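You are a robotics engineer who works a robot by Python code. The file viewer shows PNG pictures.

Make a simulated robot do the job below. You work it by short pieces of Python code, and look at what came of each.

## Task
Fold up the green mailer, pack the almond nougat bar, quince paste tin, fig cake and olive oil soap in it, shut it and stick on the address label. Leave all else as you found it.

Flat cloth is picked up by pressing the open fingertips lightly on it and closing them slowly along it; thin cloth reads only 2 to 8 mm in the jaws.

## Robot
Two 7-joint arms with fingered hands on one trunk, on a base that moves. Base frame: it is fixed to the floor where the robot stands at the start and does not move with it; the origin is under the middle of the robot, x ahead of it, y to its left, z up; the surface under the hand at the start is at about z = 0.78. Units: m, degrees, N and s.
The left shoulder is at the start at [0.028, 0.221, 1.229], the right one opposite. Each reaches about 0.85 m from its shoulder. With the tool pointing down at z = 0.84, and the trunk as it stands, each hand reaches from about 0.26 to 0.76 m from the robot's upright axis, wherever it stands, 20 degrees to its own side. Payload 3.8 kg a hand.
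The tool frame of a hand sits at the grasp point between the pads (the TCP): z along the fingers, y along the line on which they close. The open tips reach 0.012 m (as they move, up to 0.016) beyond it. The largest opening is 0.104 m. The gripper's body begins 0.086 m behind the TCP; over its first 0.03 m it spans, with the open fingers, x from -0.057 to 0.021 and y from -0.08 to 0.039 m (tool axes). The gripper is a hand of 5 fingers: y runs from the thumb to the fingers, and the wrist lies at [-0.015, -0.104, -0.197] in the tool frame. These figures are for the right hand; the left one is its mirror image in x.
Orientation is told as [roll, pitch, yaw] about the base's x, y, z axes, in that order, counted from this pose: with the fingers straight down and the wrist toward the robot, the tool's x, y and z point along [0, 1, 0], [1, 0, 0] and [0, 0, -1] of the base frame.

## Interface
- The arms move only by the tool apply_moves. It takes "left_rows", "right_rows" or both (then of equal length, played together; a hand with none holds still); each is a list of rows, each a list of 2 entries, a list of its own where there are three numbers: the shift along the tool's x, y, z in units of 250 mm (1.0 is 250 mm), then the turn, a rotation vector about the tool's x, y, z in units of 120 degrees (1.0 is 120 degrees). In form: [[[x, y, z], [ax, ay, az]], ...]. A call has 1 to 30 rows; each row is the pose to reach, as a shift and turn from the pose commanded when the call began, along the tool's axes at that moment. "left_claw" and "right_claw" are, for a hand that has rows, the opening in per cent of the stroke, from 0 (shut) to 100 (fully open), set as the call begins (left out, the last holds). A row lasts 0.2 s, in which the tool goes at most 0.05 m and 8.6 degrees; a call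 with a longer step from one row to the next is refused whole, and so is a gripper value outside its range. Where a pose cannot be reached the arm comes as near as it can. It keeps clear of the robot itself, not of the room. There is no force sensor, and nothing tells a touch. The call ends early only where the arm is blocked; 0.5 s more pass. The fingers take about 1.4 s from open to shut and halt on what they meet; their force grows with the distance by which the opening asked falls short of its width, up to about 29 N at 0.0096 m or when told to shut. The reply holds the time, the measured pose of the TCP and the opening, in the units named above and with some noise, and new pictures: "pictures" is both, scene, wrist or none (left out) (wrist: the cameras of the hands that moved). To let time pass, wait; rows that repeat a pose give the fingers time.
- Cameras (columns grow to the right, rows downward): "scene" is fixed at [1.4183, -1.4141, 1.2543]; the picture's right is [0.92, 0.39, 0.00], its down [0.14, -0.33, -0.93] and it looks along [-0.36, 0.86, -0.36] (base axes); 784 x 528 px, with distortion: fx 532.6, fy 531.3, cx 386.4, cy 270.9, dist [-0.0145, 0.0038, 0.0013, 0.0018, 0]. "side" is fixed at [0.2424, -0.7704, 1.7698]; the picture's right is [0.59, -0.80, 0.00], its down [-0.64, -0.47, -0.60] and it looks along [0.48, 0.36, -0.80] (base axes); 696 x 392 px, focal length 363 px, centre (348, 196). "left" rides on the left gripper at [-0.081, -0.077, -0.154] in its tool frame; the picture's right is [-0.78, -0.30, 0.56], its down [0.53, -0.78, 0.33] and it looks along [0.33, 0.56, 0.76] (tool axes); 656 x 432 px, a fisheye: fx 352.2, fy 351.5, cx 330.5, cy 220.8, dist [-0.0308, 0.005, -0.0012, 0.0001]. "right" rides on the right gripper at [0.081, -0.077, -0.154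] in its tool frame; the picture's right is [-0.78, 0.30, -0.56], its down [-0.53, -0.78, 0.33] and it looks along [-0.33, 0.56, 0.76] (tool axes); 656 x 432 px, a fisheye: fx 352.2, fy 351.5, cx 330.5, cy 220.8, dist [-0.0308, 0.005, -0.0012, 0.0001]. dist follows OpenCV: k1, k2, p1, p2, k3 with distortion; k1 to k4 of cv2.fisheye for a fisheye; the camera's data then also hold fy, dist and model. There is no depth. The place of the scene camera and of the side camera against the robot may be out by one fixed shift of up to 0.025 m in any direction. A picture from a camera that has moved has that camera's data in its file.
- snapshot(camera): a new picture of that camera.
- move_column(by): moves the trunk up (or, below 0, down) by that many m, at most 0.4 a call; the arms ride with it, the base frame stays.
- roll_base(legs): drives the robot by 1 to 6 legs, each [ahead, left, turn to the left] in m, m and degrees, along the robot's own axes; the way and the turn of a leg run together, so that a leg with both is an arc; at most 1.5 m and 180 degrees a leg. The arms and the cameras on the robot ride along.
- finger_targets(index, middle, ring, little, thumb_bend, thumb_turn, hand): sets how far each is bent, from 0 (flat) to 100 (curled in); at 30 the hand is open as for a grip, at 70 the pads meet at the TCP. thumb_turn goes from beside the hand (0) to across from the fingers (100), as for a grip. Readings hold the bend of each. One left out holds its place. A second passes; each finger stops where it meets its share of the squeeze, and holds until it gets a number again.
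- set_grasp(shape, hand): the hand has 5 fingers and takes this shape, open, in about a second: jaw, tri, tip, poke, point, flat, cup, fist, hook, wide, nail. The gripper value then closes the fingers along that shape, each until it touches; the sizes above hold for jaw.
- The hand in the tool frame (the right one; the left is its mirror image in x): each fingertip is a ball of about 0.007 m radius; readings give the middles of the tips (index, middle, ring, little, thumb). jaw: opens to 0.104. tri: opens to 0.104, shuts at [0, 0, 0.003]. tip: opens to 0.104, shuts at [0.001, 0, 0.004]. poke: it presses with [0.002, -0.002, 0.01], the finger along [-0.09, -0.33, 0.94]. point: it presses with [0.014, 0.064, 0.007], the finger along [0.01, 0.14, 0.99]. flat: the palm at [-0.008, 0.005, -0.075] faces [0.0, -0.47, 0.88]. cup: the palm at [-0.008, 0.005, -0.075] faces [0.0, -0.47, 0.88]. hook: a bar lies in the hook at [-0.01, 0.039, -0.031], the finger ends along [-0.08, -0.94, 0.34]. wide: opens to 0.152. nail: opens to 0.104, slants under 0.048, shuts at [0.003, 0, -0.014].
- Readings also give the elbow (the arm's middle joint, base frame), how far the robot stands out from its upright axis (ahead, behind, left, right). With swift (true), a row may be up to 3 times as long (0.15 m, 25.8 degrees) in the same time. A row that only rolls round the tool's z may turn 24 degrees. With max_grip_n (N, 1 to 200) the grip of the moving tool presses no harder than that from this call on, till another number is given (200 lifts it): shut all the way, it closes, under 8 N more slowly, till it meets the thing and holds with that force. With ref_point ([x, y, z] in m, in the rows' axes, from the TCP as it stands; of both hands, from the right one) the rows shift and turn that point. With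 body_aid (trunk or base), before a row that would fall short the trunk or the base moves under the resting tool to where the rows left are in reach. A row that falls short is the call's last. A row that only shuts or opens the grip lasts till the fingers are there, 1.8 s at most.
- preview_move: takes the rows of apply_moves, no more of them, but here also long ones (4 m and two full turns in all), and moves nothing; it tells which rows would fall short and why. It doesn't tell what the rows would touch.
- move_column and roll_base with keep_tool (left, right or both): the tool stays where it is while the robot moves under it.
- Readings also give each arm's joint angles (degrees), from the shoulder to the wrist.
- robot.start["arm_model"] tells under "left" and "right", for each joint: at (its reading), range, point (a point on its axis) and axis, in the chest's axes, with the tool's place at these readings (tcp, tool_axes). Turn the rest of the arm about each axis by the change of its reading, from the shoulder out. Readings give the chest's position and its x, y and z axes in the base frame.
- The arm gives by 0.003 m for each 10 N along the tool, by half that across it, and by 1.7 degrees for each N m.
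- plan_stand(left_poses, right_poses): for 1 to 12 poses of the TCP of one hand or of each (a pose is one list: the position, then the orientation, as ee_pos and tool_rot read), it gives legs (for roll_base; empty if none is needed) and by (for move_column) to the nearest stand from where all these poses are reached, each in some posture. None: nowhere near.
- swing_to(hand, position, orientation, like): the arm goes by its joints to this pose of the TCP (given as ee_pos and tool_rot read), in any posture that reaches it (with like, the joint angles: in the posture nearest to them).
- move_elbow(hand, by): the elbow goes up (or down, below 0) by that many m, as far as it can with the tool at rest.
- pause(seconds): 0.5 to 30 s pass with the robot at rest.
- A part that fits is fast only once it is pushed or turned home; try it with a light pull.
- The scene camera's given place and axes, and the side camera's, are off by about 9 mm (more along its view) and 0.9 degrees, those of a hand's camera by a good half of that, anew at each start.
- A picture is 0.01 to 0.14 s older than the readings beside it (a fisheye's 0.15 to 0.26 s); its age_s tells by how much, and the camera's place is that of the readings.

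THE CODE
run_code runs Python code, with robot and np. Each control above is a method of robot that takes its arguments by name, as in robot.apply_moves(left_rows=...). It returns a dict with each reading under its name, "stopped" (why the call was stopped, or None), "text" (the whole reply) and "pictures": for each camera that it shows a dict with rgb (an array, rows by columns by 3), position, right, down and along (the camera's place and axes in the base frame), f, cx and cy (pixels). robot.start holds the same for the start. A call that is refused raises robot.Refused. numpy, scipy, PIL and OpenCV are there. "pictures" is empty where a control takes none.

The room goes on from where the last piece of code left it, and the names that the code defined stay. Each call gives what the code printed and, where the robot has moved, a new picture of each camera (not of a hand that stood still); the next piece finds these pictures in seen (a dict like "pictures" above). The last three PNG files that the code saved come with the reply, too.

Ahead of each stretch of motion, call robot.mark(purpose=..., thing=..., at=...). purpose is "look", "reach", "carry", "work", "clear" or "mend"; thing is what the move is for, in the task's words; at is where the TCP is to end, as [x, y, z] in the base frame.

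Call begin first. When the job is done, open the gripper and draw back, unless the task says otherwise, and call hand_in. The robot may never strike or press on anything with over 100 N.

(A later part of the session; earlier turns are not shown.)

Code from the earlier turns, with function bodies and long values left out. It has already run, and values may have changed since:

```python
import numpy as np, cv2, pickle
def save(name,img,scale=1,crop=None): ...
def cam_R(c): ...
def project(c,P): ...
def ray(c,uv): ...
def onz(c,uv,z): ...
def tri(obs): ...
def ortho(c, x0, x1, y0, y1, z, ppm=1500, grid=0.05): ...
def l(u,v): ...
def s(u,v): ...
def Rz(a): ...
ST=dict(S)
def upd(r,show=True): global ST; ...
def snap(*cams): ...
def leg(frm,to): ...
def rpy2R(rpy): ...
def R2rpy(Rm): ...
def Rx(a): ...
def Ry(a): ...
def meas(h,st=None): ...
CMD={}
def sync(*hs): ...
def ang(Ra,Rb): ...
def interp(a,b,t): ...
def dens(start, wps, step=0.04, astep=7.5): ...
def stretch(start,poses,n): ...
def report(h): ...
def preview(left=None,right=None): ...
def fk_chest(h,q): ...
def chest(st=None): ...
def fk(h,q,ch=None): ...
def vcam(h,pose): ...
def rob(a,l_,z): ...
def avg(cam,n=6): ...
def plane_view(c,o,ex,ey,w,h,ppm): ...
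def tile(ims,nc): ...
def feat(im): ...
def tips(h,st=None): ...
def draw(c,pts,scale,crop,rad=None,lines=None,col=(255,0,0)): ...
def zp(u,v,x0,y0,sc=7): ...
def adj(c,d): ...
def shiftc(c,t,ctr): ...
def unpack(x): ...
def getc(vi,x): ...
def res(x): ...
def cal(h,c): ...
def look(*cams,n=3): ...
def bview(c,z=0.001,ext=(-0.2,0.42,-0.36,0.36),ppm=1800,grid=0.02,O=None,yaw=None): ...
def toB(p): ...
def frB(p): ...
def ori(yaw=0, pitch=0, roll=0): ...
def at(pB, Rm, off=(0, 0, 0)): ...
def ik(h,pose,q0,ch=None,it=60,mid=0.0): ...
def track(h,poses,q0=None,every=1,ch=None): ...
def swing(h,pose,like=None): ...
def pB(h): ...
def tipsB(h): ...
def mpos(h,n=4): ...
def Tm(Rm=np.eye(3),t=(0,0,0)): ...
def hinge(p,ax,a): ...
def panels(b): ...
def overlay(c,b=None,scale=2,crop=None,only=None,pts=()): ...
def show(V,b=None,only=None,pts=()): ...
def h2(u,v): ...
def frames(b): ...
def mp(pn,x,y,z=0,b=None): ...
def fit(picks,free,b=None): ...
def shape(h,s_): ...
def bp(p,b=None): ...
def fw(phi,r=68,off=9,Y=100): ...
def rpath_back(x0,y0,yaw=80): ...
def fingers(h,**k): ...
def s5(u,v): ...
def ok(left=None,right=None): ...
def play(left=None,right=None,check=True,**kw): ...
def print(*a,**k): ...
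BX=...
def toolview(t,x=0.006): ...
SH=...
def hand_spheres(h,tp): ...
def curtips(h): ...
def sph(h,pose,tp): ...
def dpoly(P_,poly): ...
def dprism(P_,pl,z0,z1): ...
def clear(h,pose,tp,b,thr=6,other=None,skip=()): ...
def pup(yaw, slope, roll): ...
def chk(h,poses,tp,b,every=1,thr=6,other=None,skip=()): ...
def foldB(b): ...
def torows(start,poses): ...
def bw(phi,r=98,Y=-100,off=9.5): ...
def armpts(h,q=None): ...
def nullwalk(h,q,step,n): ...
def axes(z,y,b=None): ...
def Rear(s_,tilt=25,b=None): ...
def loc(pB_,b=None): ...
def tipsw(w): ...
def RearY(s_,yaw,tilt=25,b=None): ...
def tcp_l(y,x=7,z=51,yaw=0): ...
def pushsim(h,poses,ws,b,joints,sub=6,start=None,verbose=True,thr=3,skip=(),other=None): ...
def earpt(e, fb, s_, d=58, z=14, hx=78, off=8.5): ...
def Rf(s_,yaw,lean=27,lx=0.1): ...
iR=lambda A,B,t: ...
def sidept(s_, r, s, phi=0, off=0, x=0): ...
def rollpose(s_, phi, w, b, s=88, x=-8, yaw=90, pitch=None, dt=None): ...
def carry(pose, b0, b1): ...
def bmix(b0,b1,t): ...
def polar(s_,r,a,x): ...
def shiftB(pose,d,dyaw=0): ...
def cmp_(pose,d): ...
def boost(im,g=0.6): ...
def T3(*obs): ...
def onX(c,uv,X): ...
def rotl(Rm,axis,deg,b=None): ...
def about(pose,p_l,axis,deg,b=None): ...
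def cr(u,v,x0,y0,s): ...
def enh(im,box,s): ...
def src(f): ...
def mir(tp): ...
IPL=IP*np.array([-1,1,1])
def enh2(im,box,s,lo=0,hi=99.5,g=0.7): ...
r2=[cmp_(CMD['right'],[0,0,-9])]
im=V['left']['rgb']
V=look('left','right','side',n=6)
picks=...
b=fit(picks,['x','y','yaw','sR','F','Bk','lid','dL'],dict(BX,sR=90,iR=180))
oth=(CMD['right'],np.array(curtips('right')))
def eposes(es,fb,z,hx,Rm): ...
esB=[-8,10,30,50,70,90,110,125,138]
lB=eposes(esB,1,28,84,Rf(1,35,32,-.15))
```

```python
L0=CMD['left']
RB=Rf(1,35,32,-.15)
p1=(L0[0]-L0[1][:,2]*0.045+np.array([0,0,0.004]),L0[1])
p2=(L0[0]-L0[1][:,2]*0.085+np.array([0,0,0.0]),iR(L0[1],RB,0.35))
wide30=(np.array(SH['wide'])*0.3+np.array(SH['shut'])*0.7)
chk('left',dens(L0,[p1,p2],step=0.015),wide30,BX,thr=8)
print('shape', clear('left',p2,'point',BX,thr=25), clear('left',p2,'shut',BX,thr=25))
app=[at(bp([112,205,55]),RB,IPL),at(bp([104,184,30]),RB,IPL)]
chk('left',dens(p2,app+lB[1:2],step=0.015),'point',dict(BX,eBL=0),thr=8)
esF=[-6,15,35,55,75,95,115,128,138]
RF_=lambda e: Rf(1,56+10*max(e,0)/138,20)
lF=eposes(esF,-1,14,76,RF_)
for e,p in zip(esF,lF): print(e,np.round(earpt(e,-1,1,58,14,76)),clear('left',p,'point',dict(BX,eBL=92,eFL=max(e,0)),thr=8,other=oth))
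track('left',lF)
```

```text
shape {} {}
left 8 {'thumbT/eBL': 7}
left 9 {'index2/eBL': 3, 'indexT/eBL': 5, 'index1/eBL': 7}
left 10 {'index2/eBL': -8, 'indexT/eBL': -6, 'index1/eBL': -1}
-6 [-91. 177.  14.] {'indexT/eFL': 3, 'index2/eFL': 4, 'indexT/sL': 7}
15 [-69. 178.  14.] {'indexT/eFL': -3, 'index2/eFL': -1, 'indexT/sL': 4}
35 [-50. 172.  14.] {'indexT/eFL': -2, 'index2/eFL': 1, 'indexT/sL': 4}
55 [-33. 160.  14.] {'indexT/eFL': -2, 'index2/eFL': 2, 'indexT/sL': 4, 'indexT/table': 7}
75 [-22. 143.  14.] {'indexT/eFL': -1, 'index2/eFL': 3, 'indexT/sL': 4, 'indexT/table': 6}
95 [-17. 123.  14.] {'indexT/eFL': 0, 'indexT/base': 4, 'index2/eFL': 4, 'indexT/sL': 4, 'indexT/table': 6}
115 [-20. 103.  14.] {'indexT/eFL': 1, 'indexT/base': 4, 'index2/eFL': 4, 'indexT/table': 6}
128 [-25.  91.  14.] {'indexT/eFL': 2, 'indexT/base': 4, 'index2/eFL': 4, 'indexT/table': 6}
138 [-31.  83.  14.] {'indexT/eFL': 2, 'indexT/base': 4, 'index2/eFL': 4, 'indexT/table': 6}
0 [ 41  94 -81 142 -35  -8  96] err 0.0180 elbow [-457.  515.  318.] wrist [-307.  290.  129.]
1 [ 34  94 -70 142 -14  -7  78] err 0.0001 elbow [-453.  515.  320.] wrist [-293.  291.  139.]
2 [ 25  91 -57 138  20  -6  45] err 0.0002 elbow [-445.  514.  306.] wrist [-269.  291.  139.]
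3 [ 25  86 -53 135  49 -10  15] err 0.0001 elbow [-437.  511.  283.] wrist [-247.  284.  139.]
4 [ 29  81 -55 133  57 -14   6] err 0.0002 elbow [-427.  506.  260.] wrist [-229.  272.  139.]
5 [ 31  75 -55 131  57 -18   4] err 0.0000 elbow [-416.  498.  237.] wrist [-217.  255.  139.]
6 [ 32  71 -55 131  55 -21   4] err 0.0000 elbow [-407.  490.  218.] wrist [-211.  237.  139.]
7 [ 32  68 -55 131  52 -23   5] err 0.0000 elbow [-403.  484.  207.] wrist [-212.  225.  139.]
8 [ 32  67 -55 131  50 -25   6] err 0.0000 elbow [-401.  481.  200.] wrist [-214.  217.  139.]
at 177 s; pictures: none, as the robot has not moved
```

```python
q0=np.array([40,85,-60,130,40,-15,30.])
for yw in [56,64,72,80]:
    for lean in [20,30,40]:
        for lx in [0.1,-0.1]:
            p=at(bp(earpt(-4,-1,1,58,14,76)),Rf(1,yw,lean,lx),IPL)
            q,e,pt=ik('left',p,q0)
            print(yw,lean,lx,np.round(q),round(e,4),clear('left',p,'point',dict(BX,eBL=92,eFL=0),thr=6))
```

```text
56 20 0.1 [  62.   93. -101.  140.  -36.   -5.   97.] 0.0303 {'indexT/eFL': 1, 'index2/eFL': 2}
56 20 -0.1 [ 33.  95. -65. 143.  63.  -9.  13.] 0.0002 {'index2/eFL': 0, 'index1/eFL': 0, 'indexT/eFL': 1}
56 30 0.1 [  83.   94. -128.  139. -100.  -12.  160.] 0.0 {'indexT/eFL': 1, 'index2/eFL': 2, 'ring2/iL': 5, 'ring1/iL': 5}
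56 30 -0.1 [ 20.  94. -60. 138.  36.   6.  40.] 0.0001 {'index2/eFL': 0, 'indexT/eFL': 1, 'ring2/iL': 2, 'ring1/iL': 2, 'index1/eFL': 3, 'little2/iL': 6, 'little1/iL': 6}
56 40 0.1 [ 43.  89. -95. 133.  65.  26.  -1.] 0.0 {'little2/iL': -5, 'little1/iL': -5, 'ring2/iL': -1, 'ring1/iL': -1, 'indexT/eFL': 1, 'index2/eFL': 2}
56 40 -0.1 [ 35.  91. -80. 133.  44.  17.  33.] 0.0 {'little2/iL': -8, 'little1/iL': -8, 'ring2/iL': -3, 'ring1/iL': -3, 'indexT/eFL': 1, 'index2/eFL': 1}
64 20 0.1 [ 43.  95. -79. 141.  21.  -2.  36.] 0.0003 {'indexT/eFL': 1, 'index2/eFL': 2}
64 20 -0.1 [ 38.  93. -67. 138. 106. -12. -35.] 0.0002 {'index2/eFL': -1, 'index1/eFL': -1, 'indexT/eFL': 1}
64 30 0.1 [ 55.  92. -97. 135.  44.  13.  12.] 0.0 {'indexT/eFL': 1, 'index2/eFL': 2, 'ring2/iL': 5, 'ring1/iL': 5}
64 30 -0.1 [  1.  93. -39. 133.   5.  12.  66.] 0.0001 {'index2/eFL': -1, 'indexT/eFL': 1, 'ring2/iL': 1, 'ring1/iL': 1, 'index1/eFL': 2}
64 40 0.1 [ 41.  88. -89. 128.  45.  26.  12.] 0.0 {'ring2/iL': -7, 'ring1/iL': -7, 'little2/iL': -4, 'little1/iL': -3, 'indexT/eFL': 1, 'index2/eFL': 2, 'littleT/iL': 3}
64 40 -0.1 [ 21.  89. -65. 128.  24.  21.  48.] 0.0 {'ring2/iL': -10, 'ring1/iL': -10, 'little1/iL': -8, 'little2/iL': -8, 'index2/eFL': 0, 'indexT/eFL': 1, 'littleT/iL': 1, 'middle1/iL': 4, 'middle2/iL': 4}
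72 20 0.1 [ 27.  94. -60. 138. 133.  -7. -79.] 0.0002 {'indexT/eFL': 1, 'index2/eFL': 2, 'index1/eFL': 5}
72 20 -0.1 [ 41.  91. -69. 134. 123. -19. -57.] 0.0 {'index2/eFL': -2, 'index1/eFL': -2, 'indexT/eFL': 1}
72 30 0.1 [ 20.  91. -59. 131.  15.  16.  37.] 0.0 {'indexT/eFL': 1, 'index2/eFL': 2}
72 30 -0.1 [ 25.  90. -60. 129. -15.  20.  80.] 0.0 {'index2/eFL': -1, 'indexT/eFL': 1, 'index1/eFL': 2, 'ring2/iL': 2, 'ring1/iL': 2}
72 40 0.1 [ 27.  86. -71. 124.  25.  28.  26.] 0.0001 {'ring2/iL': -4, 'ring1/iL': -4, 'littleT/iL': -3, 'little2/iL': -2, 'indexT/eFL': 1, 'ringT/iL': 1, 'index2/eFL': 2, 'little1/iL': 2, 'middle1/iL': 5, 'middle2/iL': 5}
72 40 -0.1 [ 27.  86. -68. 123.   9.  27.  56.] 0.0 {'ring2/iL': -9, 'ring1/iL': -9, 'littleT/iL': -8, 'little2/iL': -8, 'little1/iL': -6, 'index2/eFL': -1, 'ringT/iL': -1, 'indexT/eFL': 1, 'middle1/iL': 2, 'middle2/iL': 2, 'index1/eFL': 6}
80 20 0.1 [ 48.  91. -77. 134. 131. -16. -83.] 0.0001 {'indexT/eFL': 1, 'index2/eFL': 1, 'index1/eFL': 3}
80 20 -0.1 [ 46.  88. -71. 129. 129. -27. -69.] 0.0 {'index2/eFL': -3, 'index1/eFL': -3, 'indexT/eFL': 1}
80 30 0.1 [ 27.  89. -61. 127.  -8.  22.  54.] 0.0 {'indexT/eFL': 1, 'index2/eFL': 1, 'index1/eFL': 6}
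80 30 -0.1 [ 57.  87. -89. 124. -19.  27.  78.] 0.0 {'index2/eFL': -2, 'indexT/eFL': 1, 'index1/eFL': 1, 'ring2/iL': 3, 'ring1/iL': 3}
80 40 0.1 [ 33.  84. -72. 120.   9.  33.  36.] 0.0 {'indexT/eFL': 1, 'index2/eFL': 1, 'ring2/iL': 1, 'middle2/iL': 1, 'ring1/iL': 1, 'middleT/iL': 1, 'littleT/iL': 2, 'ringT/iL': 2, 'little2/iL': 3}
80 40 -0.1 [ 40.  83. -77. 118.   1.  34.  58.] 0.0002 {'ring2/iL': -7, 'littleT/iL': -7, 'ring1/iL': -7, 'little2/iL': -6, 'ringT/iL': -3, 'little1/iL': -3, 'index2/eFL': -1, 'middle2/iL': -1, 'indexT/eFL': 1, 'middleT/iL': 1, 'middle1/iL': 3, 'index1/eFL': 5}
at 177 s; pictures: none, as the robot has not moved
```

```python
RF_=lambda e: Rf(1,78-14*max(e,0)/138,14+6*max(e,0)/138,0.16-0.06*max(e,0)/138)
lF=eposes(esF,-1,14,76,RF_)
for e,p in zip(esF,lF): print(e,clear('left',p,'point',dict(BX,eBL=92,eFL=max(e,0)),thr=6,other=oth))
back=eposes([120,100,80],1,28,84,RB)
tr=[at(bp([5,190,40]),iR(RB,RF_(0),0.25),IPL),at(bp([-50,222,40]),iR(RB,RF_(0),0.6),IPL),at(bp([-96,218,28]),iR(RB,RF_(0),0.9),IPL),at(bp([-97,190,16]),RF_(0),IPL)]
seq=dens(back[-1],tr+lF[:1],step=0.02)
chk('left',seq,'point',dict(BX,eBL=92,eFL=0),thr=8)
track('left',dens(lB[-1],back+tr+lF),q0=np.array([60,66,-79,127,38,-26,67.]),every=2)
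```

```text
-6 {'indexT/eFL': 3, 'index2/eFL': 4}
15 {'indexT/eFL': -3, 'index2/eFL': -1, 'indexT/sL': 4}
35 {'indexT/eFL': -2, 'index2/eFL': 1, 'indexT/sL': 4}
55 {'indexT/eFL': -2, 'index2/eFL': 2, 'indexT/sL': 4}
75 {'indexT/eFL': -1, 'index2/eFL': 3, 'indexT/sL': 4, 'indexT/table': 6}
95 {'indexT/eFL': 0, 'indexT/base': 4, 'index2/eFL': 4, 'indexT/sL': 4, 'indexT/table': 6}
115 {'indexT/eFL': 1, 'indexT/base': 4, 'index2/eFL': 4, 'indexT/table': 6}
128 {'indexT/eFL': 2, 'indexT/base': 4, 'index2/eFL': 4, 'indexT/table': 6}
138 {'indexT/eFL': 2, 'indexT/base': 4, 'index2/eFL': 4, 'indexT/table': 6}
left 12 {'indexT/eFL': 3, 'index2/eFL': 4, 'indexT/sL': 7, 'index1/eFL': 8}
0 [ 59  70 -80 130  38 -24  66] err 0.0000 elbow [-367.  486.  242.] wrist [-195.  220.  153.]
2 [ 61  78 -83 131  47 -18  58] err 0.0001 elbow [-395.  501.  269.] wrist [-203.  260.  153.]
4 [ 71  90 -92 132  94 -13  -2] err 0.0000 elbow [-441.  514.  307.] wrist [-219.  316.  167.]
6 [ 71  97 -94 135 116 -15 -39] err 0.0001 elbow [-473.  515.  324.] wrist [-242.  337.  171.]
8 [ 73 102 -98 138 122 -18 -59] err 0.0000 elbow [-494.  513.  333.] wrist [-262.  343.  173.]
10 [  73  104 -100  141  119  -18  -69] err 0.0000 elbow [-503.  512.  337.] wrist [-279.  336.  172.]
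12 [ 67  93 -94 140  91 -15 -44] err 0.0001 elbow [-454.  515.  313.] wrist [-260.  295.  162.]
14 [ 69  88 -93 134  98 -15 -45] err 0.0000 elbow [-433.  512.  301.] wrist [-228.  300.  156.]
16 [ 70  81 -93 130  82 -13 -23] err 0.0002 elbow [-401.  505.  282.] wrist [-206.  277.  149.]
18 [ 63  74 -87 130  48 -16  15] err 0.0000 elbow [-378.  494.  257.] wrist [-207.  237.  142.]
20 [ 55  71 -80 132  34 -20  29] err 0.0000 elbow [-375.  487.  236.] wrist [-220.  214.  139.]
at 177 s; pictures: none, as the robot has not moved
```

```python
robot.mark(purpose='clear',thing='green mailer: left back ear',at=[float(v) for v in p2[0]])
p0=(L0[0]+np.array([0,0,0.0035]),L0[1])
play(left=[p0,p0],right=[cmp_(CMD['right'],[0,0,-3.5])],lc=28,max_grip_n=200)
print(ST['left_grip_width'], ST['right_bend'])
play(left=[p1,p2])
shape('left','point')
report('right')
V=look('left','right','side',n=3)
show(V,BX)
```

```text
left t=178.2 pos [ 0.8419 -0.1138  0.8351] err mm [-0.8  0.4 -1.3] ang 0.3 w 0.0433 q [45.4, 65.3, -56.9, 120.0, 40.3, -24.6, 85.8]
right t=178.2 pos [ 0.592  -0.0312  0.7971] err mm [0.2 0.8 2.6] ang 0.9 w 0.0098 q [45.8, 49.0, -37.2, 96.1, 100.9, -81.0, -70.0]
0.0433 [78.0, 80.0, 80.0, 80.0, 55.0, 100.0]
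Traceback (most recent call last):
  File "code134", line 6, in <module>
    play(left=[p1,p2])
    ~~~~^^^^^^^^^^^^^^
  File "code36", line 15, in play
    r=_play(left,right,**kw)
  File "code7", line 48, in play
    r=upd(robot.apply_moves(**a))
          ~~~~~~~~~~~~~~~~~^^^^^
Refused: row 2 steps farther than a row can; nothing moved
at 178 s; pictures: scene, left, side
```

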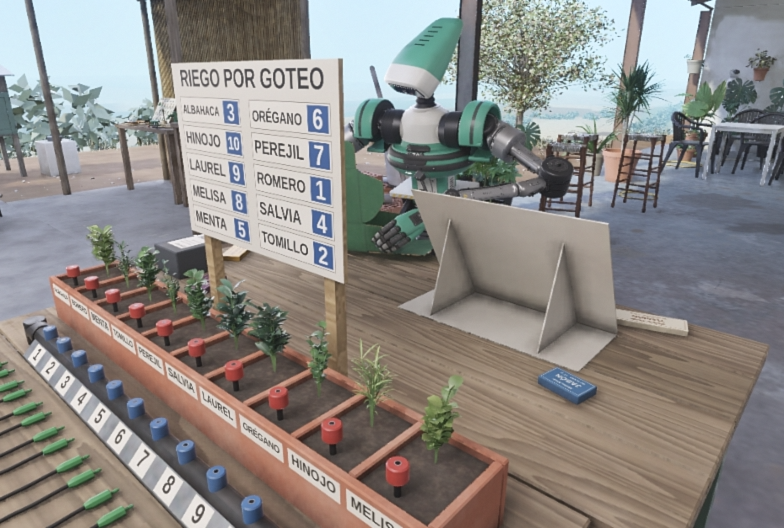

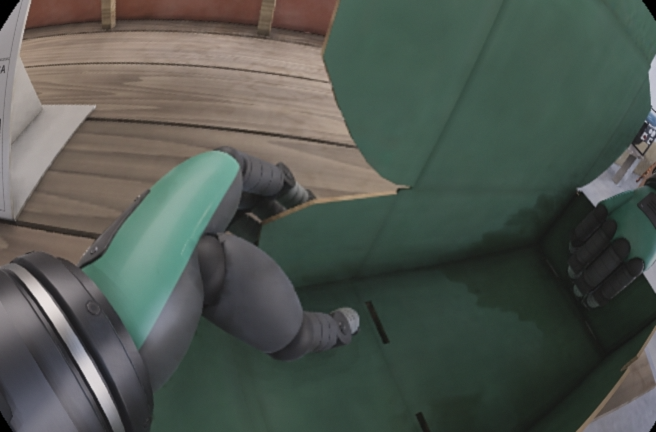

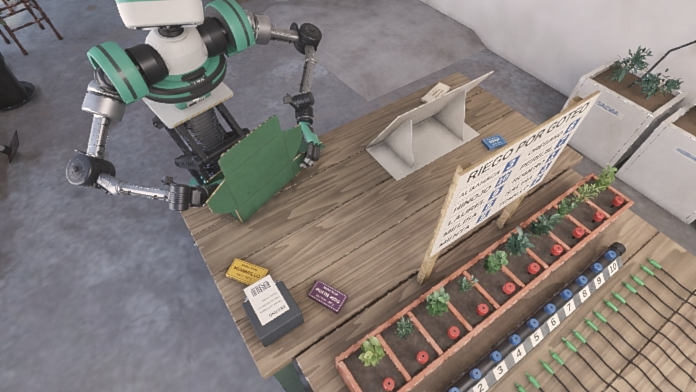

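```python
V=look('left','right','side',n=5)
report('right'); print(np.round([loc(t) for t in tipsB('right')],1)); print(np.round([loc(t) for t in tipsB('left')],1))
save('a.png',boost(V['left']['rgb'],0.6),2)
save('b.png',boost(V['right']['rgb'],0.7),2)
save('c.png',boost(V['side']['rgb'],0.7),5,(170,90,410,300))
```

```text
right t=178.2 pos [ 0.592  -0.0312  0.7971] err mm [0.2 0.8 2.6] ang 0.9 w 0.0098 q [45.8, 49.0, -37.2, 96.1, 100.9, -81.0, -70.0]
[[ -13.4 -110.6   25.1]
 [   1.1 -110.7   30.6]
 [  16.6 -113.4   34.5]
 [  24.5 -113.4   40.8]
 [ -10.2 -130.2   10. ]]
[[110.6 139.4  59.1]
 [112.1 151.2  47.5]
 [114.3 163.4  37. ]
 [118.3 183.2  34. ]
 [ 52.9 150.   52.5]]
at 178 s; pictures: a.png, b.png, c.png
```

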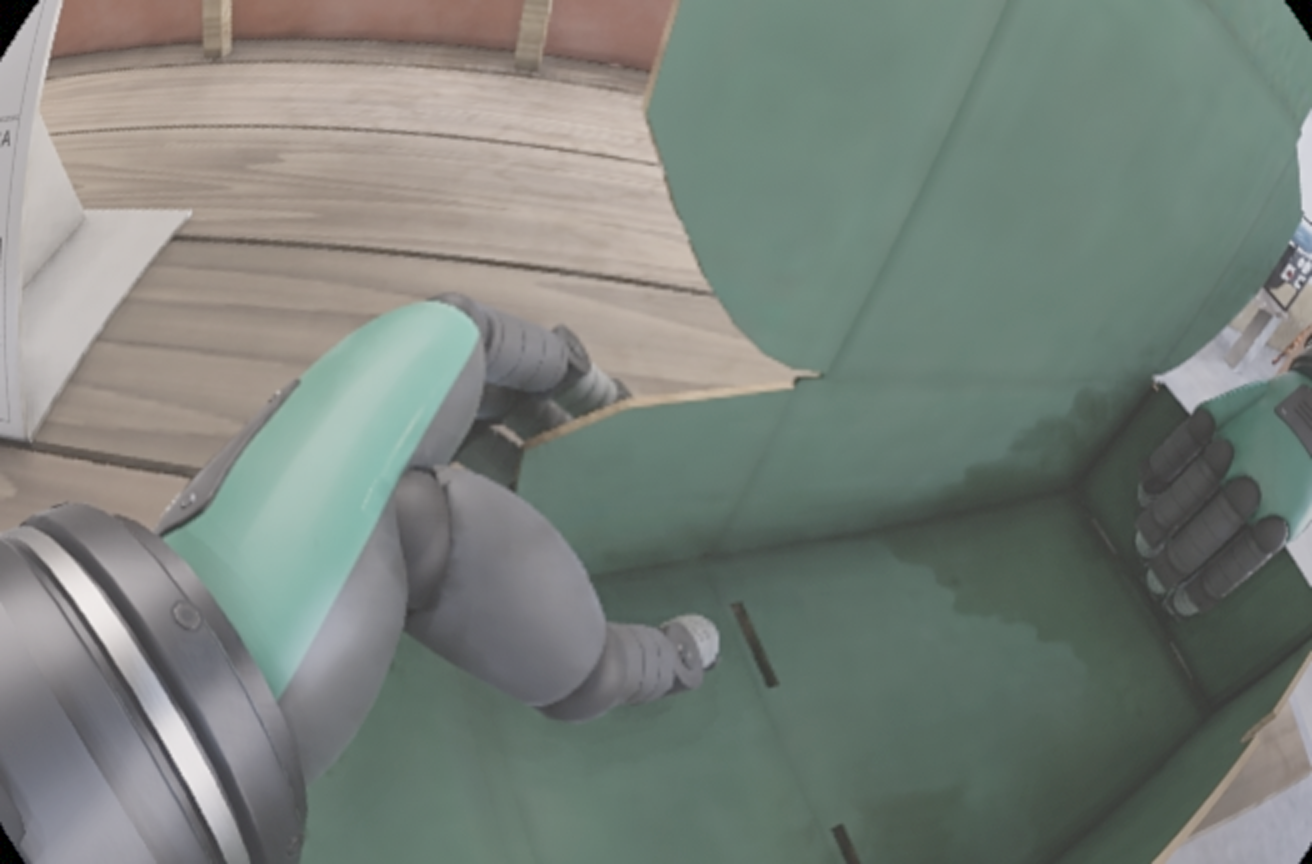

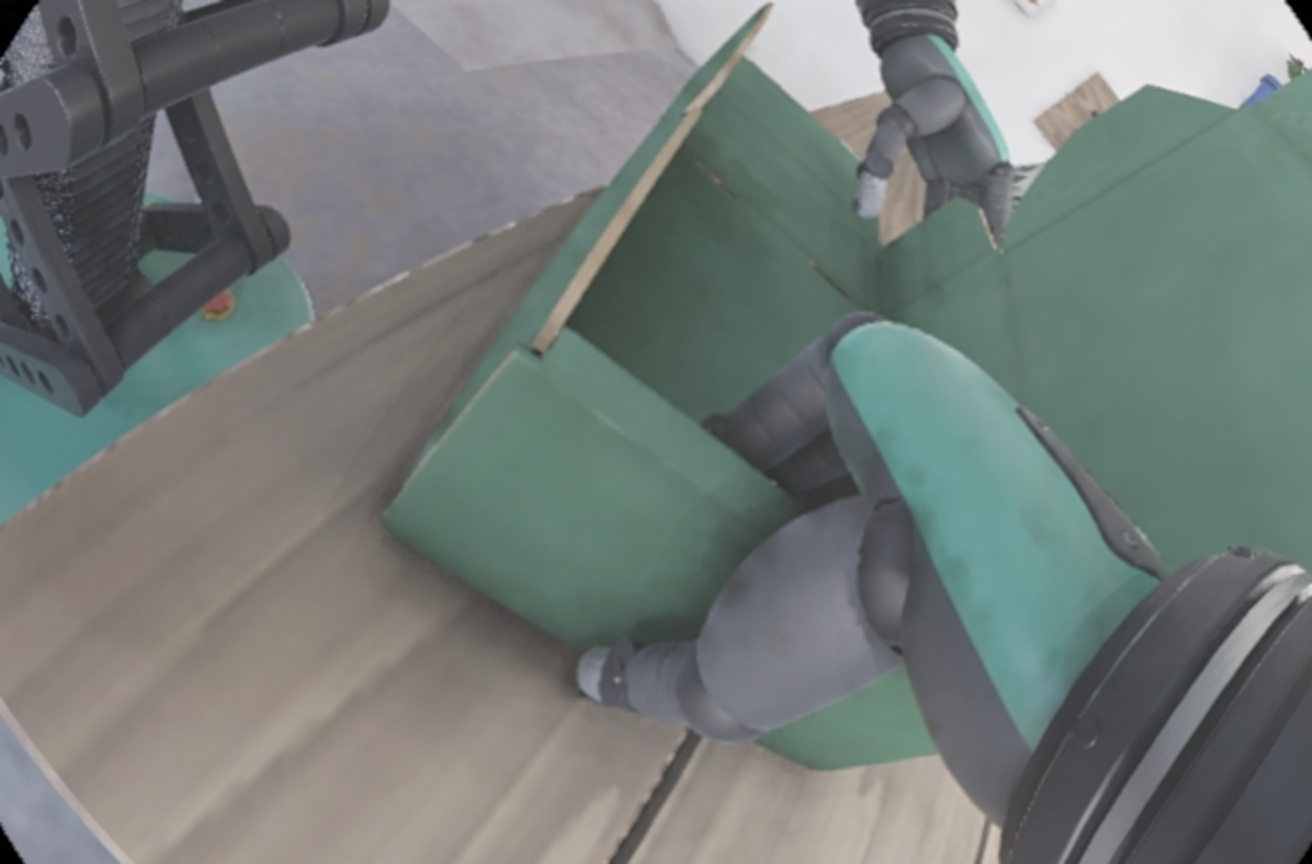

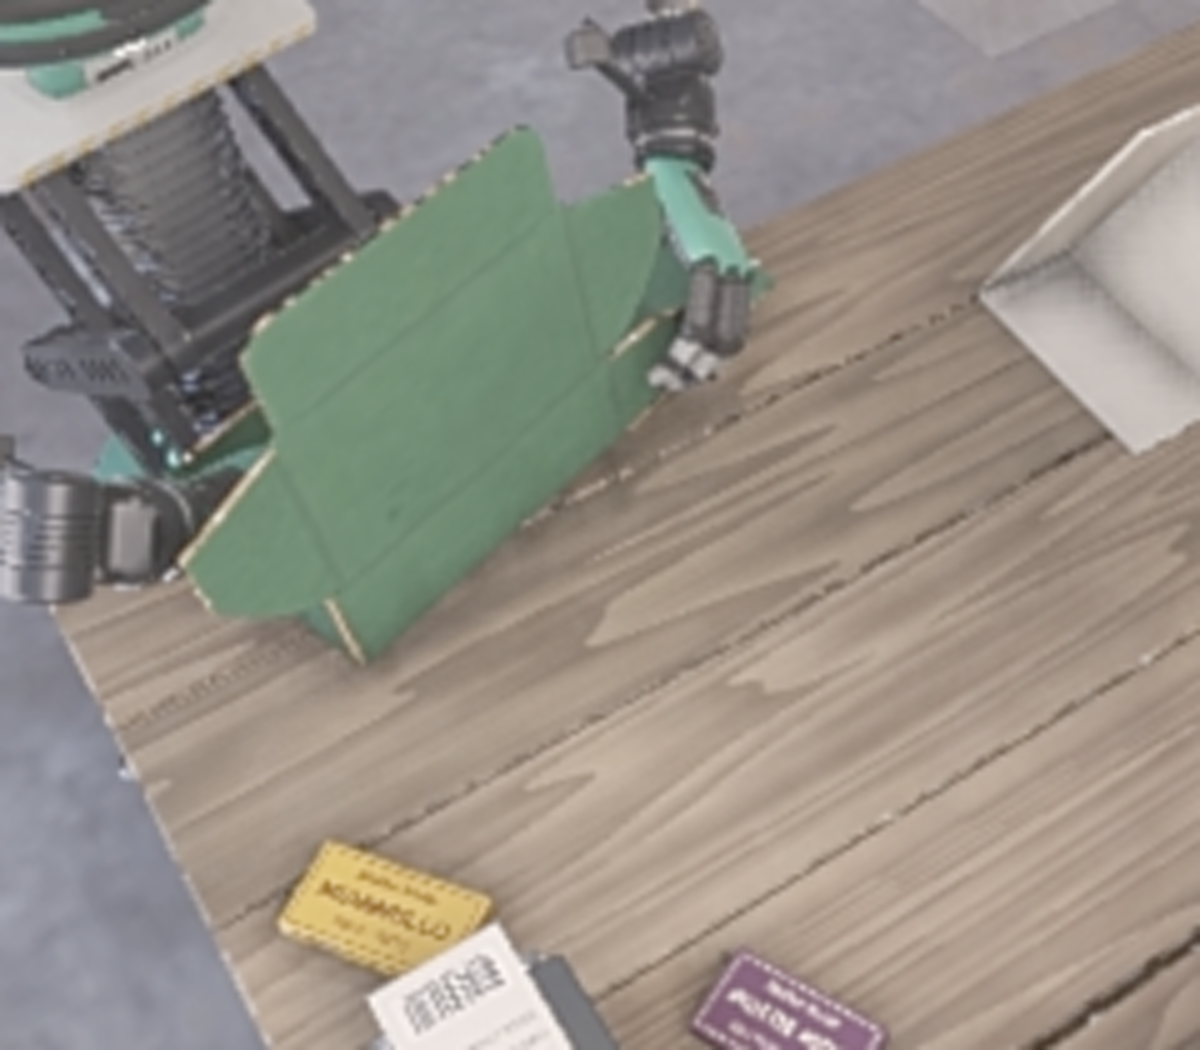

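```python
def go(h,wps,step=0.04,astep=7.5,**kw):
    return play(**{h:dens(CMD[h],wps,step=step,astep=astep)},**kw)
fingers('right',middle=81,ring=79,little=77)
L0=CMD['left']
p1=(L0[0]-L0[1][:,2]*0.045,L0[1]); p2=(L0[0]-L0[1][:,2]*0.088+np.array([0,0,-0.003]),iR(L0[1],RB,0.35))
p1=cmp_(p1,[6,0,0]); p2=cmp_(p2,[18,0,0])
robot.mark(purpose='clear',thing='green mailer: left back ear',at=[float(v) for v in p2[0]])
play(left=dens(L0,[p1,p2]),right=[cmp_(CMD['right'],[0,0,-3])])
shape('left','point')
print(ST['right_bend']); print(np.round([loc(t) for t in tipsB('right')],1))
V=look('left','right','side',n=5)
save('a.png',boost(V['left']['rgb'],0.6),2)
save('b.png',boost(V['right']['rgb'],0.7),2)
save('c.png',boost(V['side']['rgb'],0.7),5,(170,90,410,300))
```

```text
[78.0, 80.0, 80.0, 77.0, 58.0, 100.0] [[0.0042, -0.0123, -0.0092], [-0.0107, -0.0129, -0.0158], [-0.0256, -0.0122, -0.0187], [-0.0372, -0.0045, -0.022], [-0.0011, -0.0337, 0.0022]]
left t=181.6 pos [ 0.9107 -0.1346  0.8878] err mm [-0.1 -2.  -2.1] ang 0.3 w 0.0437 q [59.8, 76.8, -61.6, 116.8, 87.4, -24.2, 40.7]
right t=181.6 pos [ 0.5942 -0.0311  0.7975] err mm [2.4 0.9 6. ] ang 1.1 w 0.0104 q [45.5, 49.1, -37.2, 96.4, 100.7, -80.6, -69.9]
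point [25.0, 96.0, 97.0, 95.0, 99.0, 59.0] [[-0.0147, 0.0678, -0.0016], [0.0101, -0.0079, -0.0522], [0.0249, -0.0107, -0.0584], [0.0374, -0.0107, -0.0599], [-0.0189, 0.0327, -0.0268]]
[78.0, 81.0, 79.0, 77.0, 58.0, 100.0]
[[ -13.3 -108.8   25.5]
 [   1.7 -110.4   34.6]
 [  15.6 -109.3   33.4]
 [  28.2 -104.7   39.6]
 [  -8.8 -129.9   11.3]]
at 183 s; pictures: scene, left, side, a.png, b.png, c.png
```

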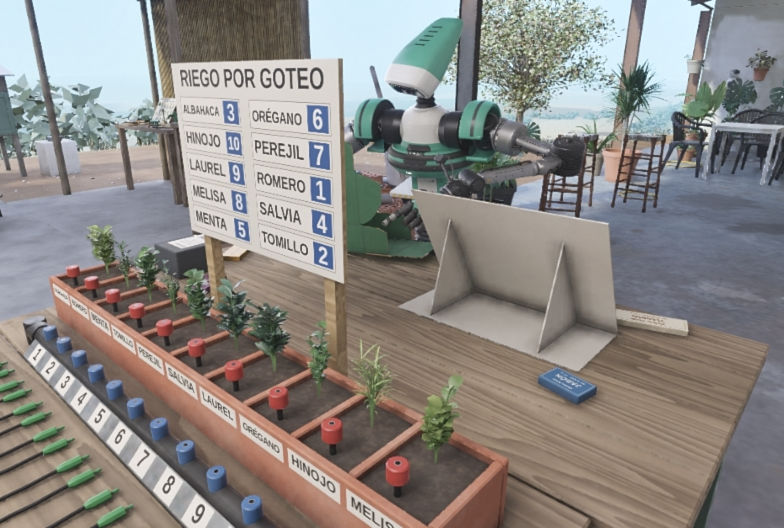

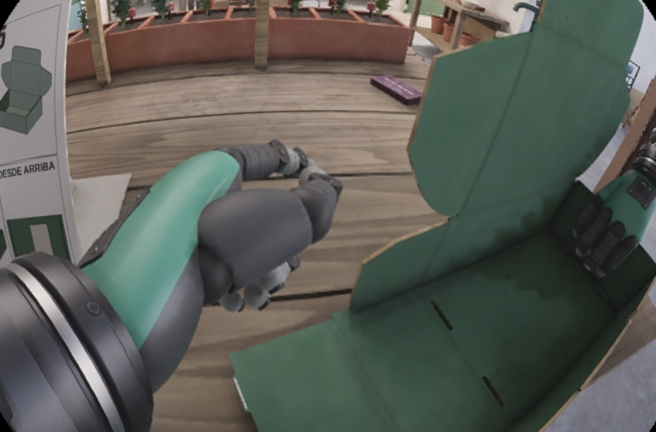

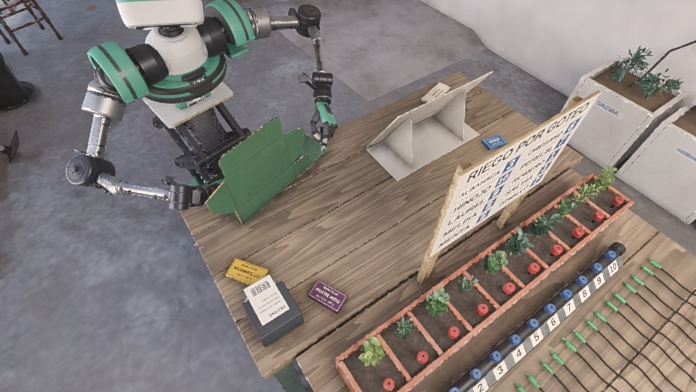

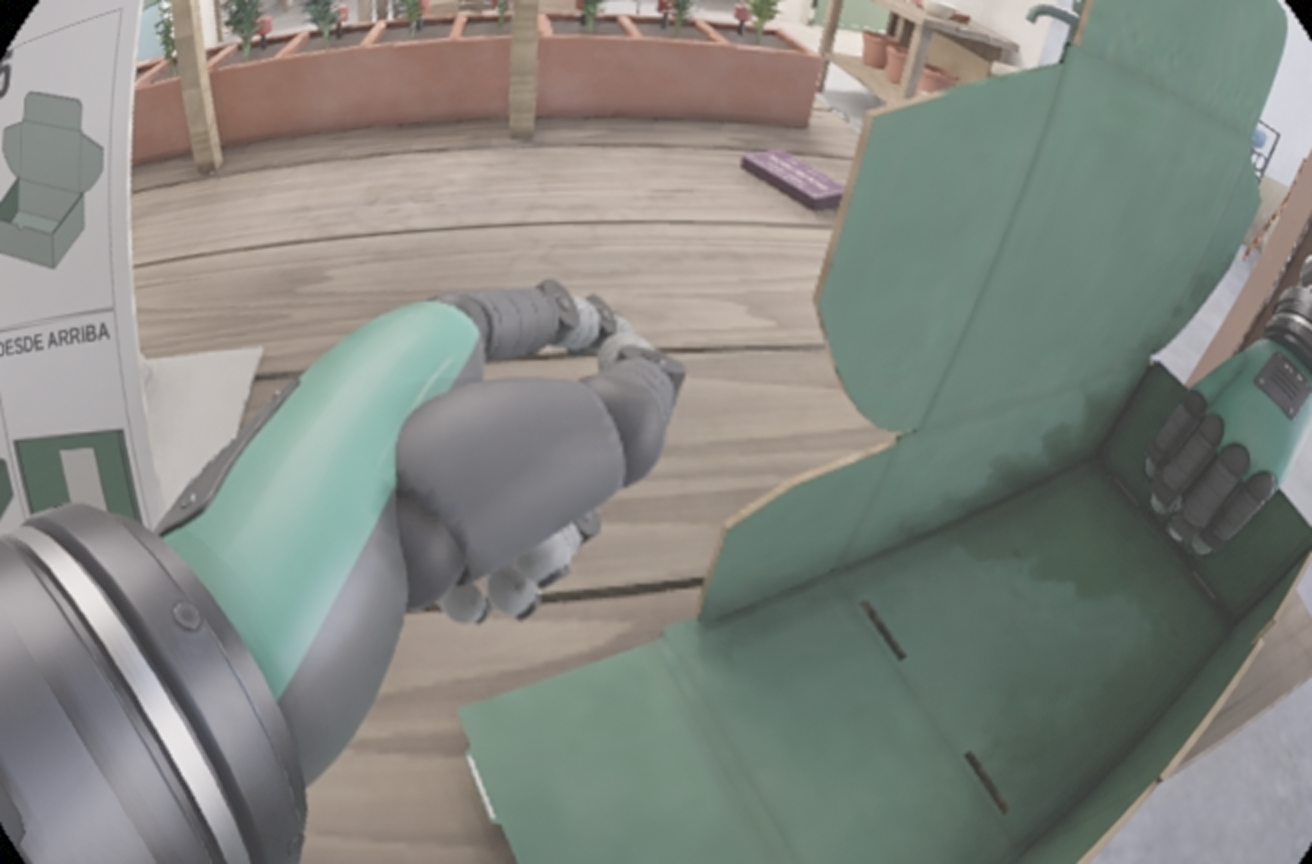

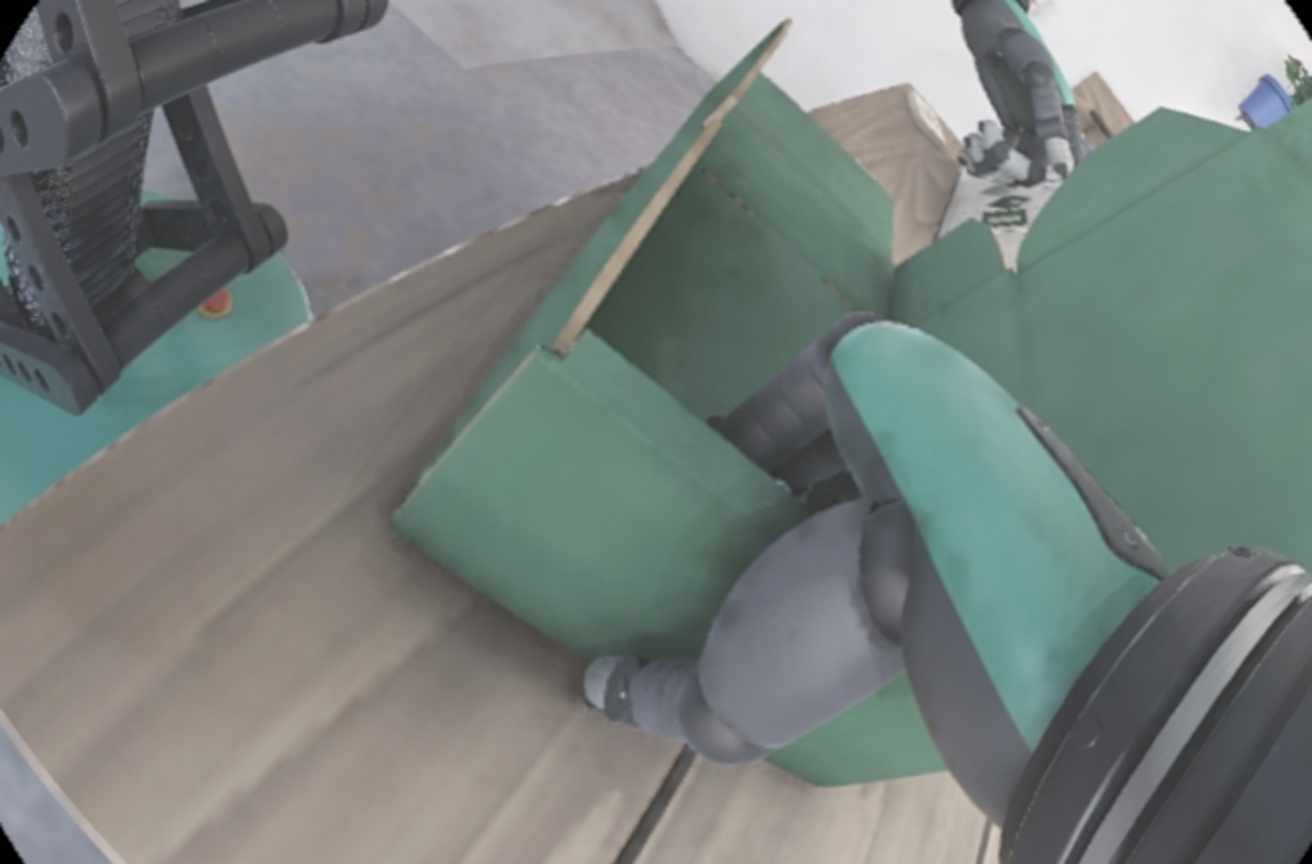

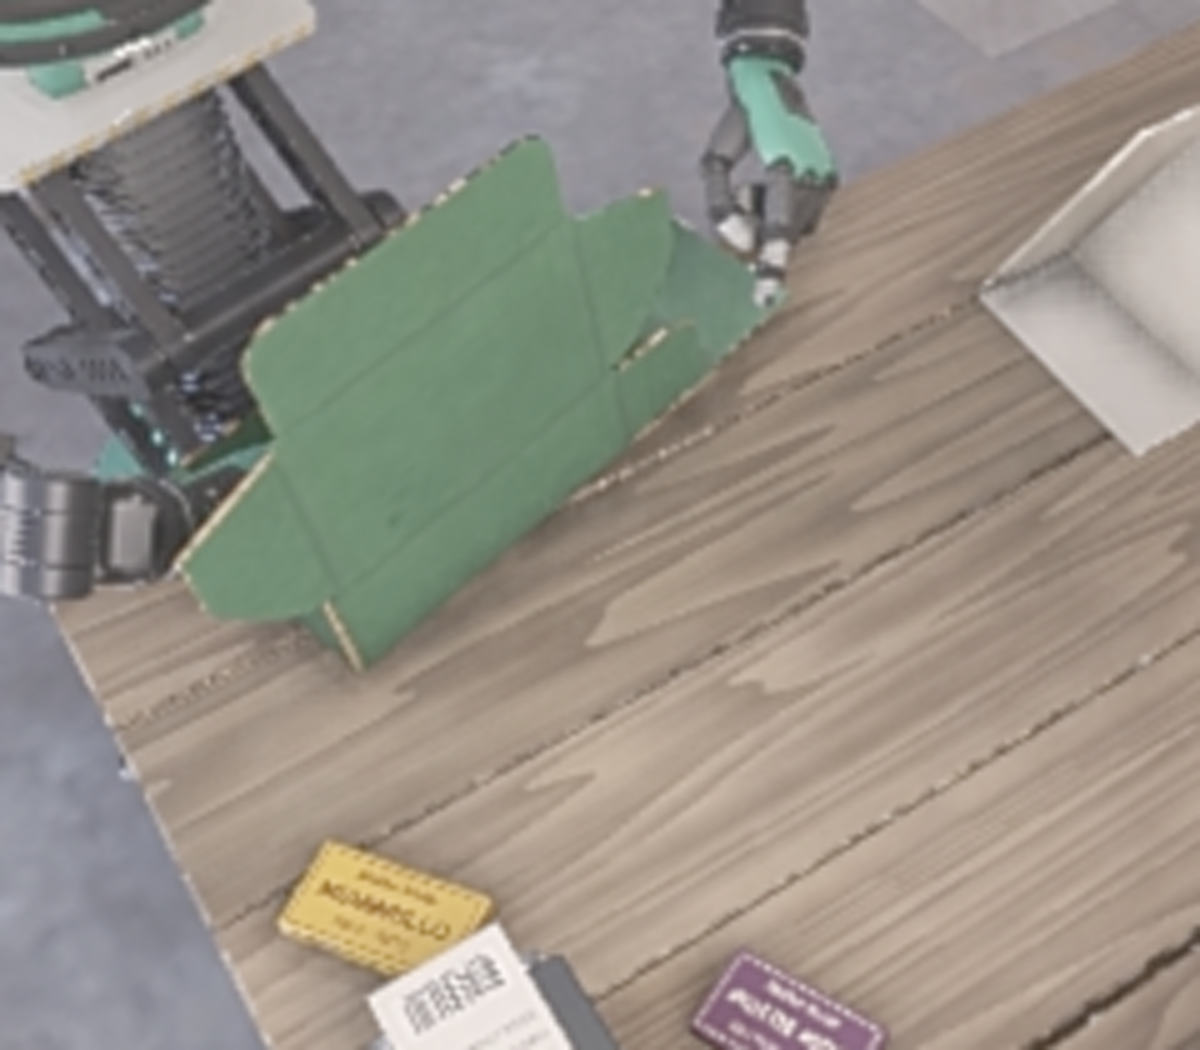

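```python
picks=[(V['right'],h2(394,517),'sR',(-80,-123)),(V['right'],h2(543,345),'sR',(-80,-208)),(V['right'],h2(822,784),'sR',(80,-123)),
 (V['right'],h2(1163,108),'dL',(284,186)),(V['right'],h2(788,19),'eFL',(-147,196)),(V['right'],h2(762,72),'iL',(-74,296)),(V['right'],h2(893,199),'iL',(74,296)),(V['right'],h2(1017,272),'lid',(162,112)),
 (V['left'],h2(883,630),'base',(42.5,115.5)),(V['left'],h2(986,783),'base',(-42.5,115.5)),(V['left'],h2(913,432),'lid',(162,112)),(V['left'],h2(1152,358),'lid',(162,-112)),(V['left'],h2(665,630),'sL',(80,208)),(V['left'],h2(459,710),'iL',(74,296)),
 (V['left'],h2(817,300),'dL',(225,186)),(V['left'],h2(868,114),'dL',(284,186)),(V['left'],h2(1163,780),'F',(-163,10)),(V['left'],h2(701,622),'eBL',(83,196)),(V['left'],h2(726,525),'eBL',(146,196))]
b=fit(picks,['x','y','yaw','sR','F','Bk','lid','dL','eBL','eFL','sL'],BX)
BX.update(b)
for k in [(-74,296),(74,296),(-79,122)]:
    p=bp([k[0],k[1],0]); p=np.array(p)*(1000 if abs(p[1])<2 else 1); print(k,np.round(p),'edge',round(-154+0.19*p[1]))
show(V,BX)
```

```text
{'x': -54.1, 'y': -69.3, 'yaw': 3.0, 'sR': 89.3, 'F': 41.7, 'Bk': 90.4, 'lid': 13.6, 'dL': -33.5, 'eBL': -3.7, 'eFL': 62.6, 'sL': 7.1} res [ -6.4   8.7   0.2   0.1  -2.5   8.8  -1.6  11.1   0.2  -1.3  -5.1   0.2   1.6   6.8 -11.6   9.7  -2.6   3.5  -4.8   1.7  -3.4  13.6  -0.2   4.5   0.3   0.3   2.1  -5.4
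 -13.5  -2.7   0.4  14.2  57.6  -0.2  -8.4  -0.1  -8.3   6.1]
(-74, 296) [-143.  222.    0.] edge -112
(74, 296) [  4. 230.   0.] edge -110
(-79, 122) [-139.   48.    0.] edge -145
at 183 s; pictures: a.png, b.png, c.png
```

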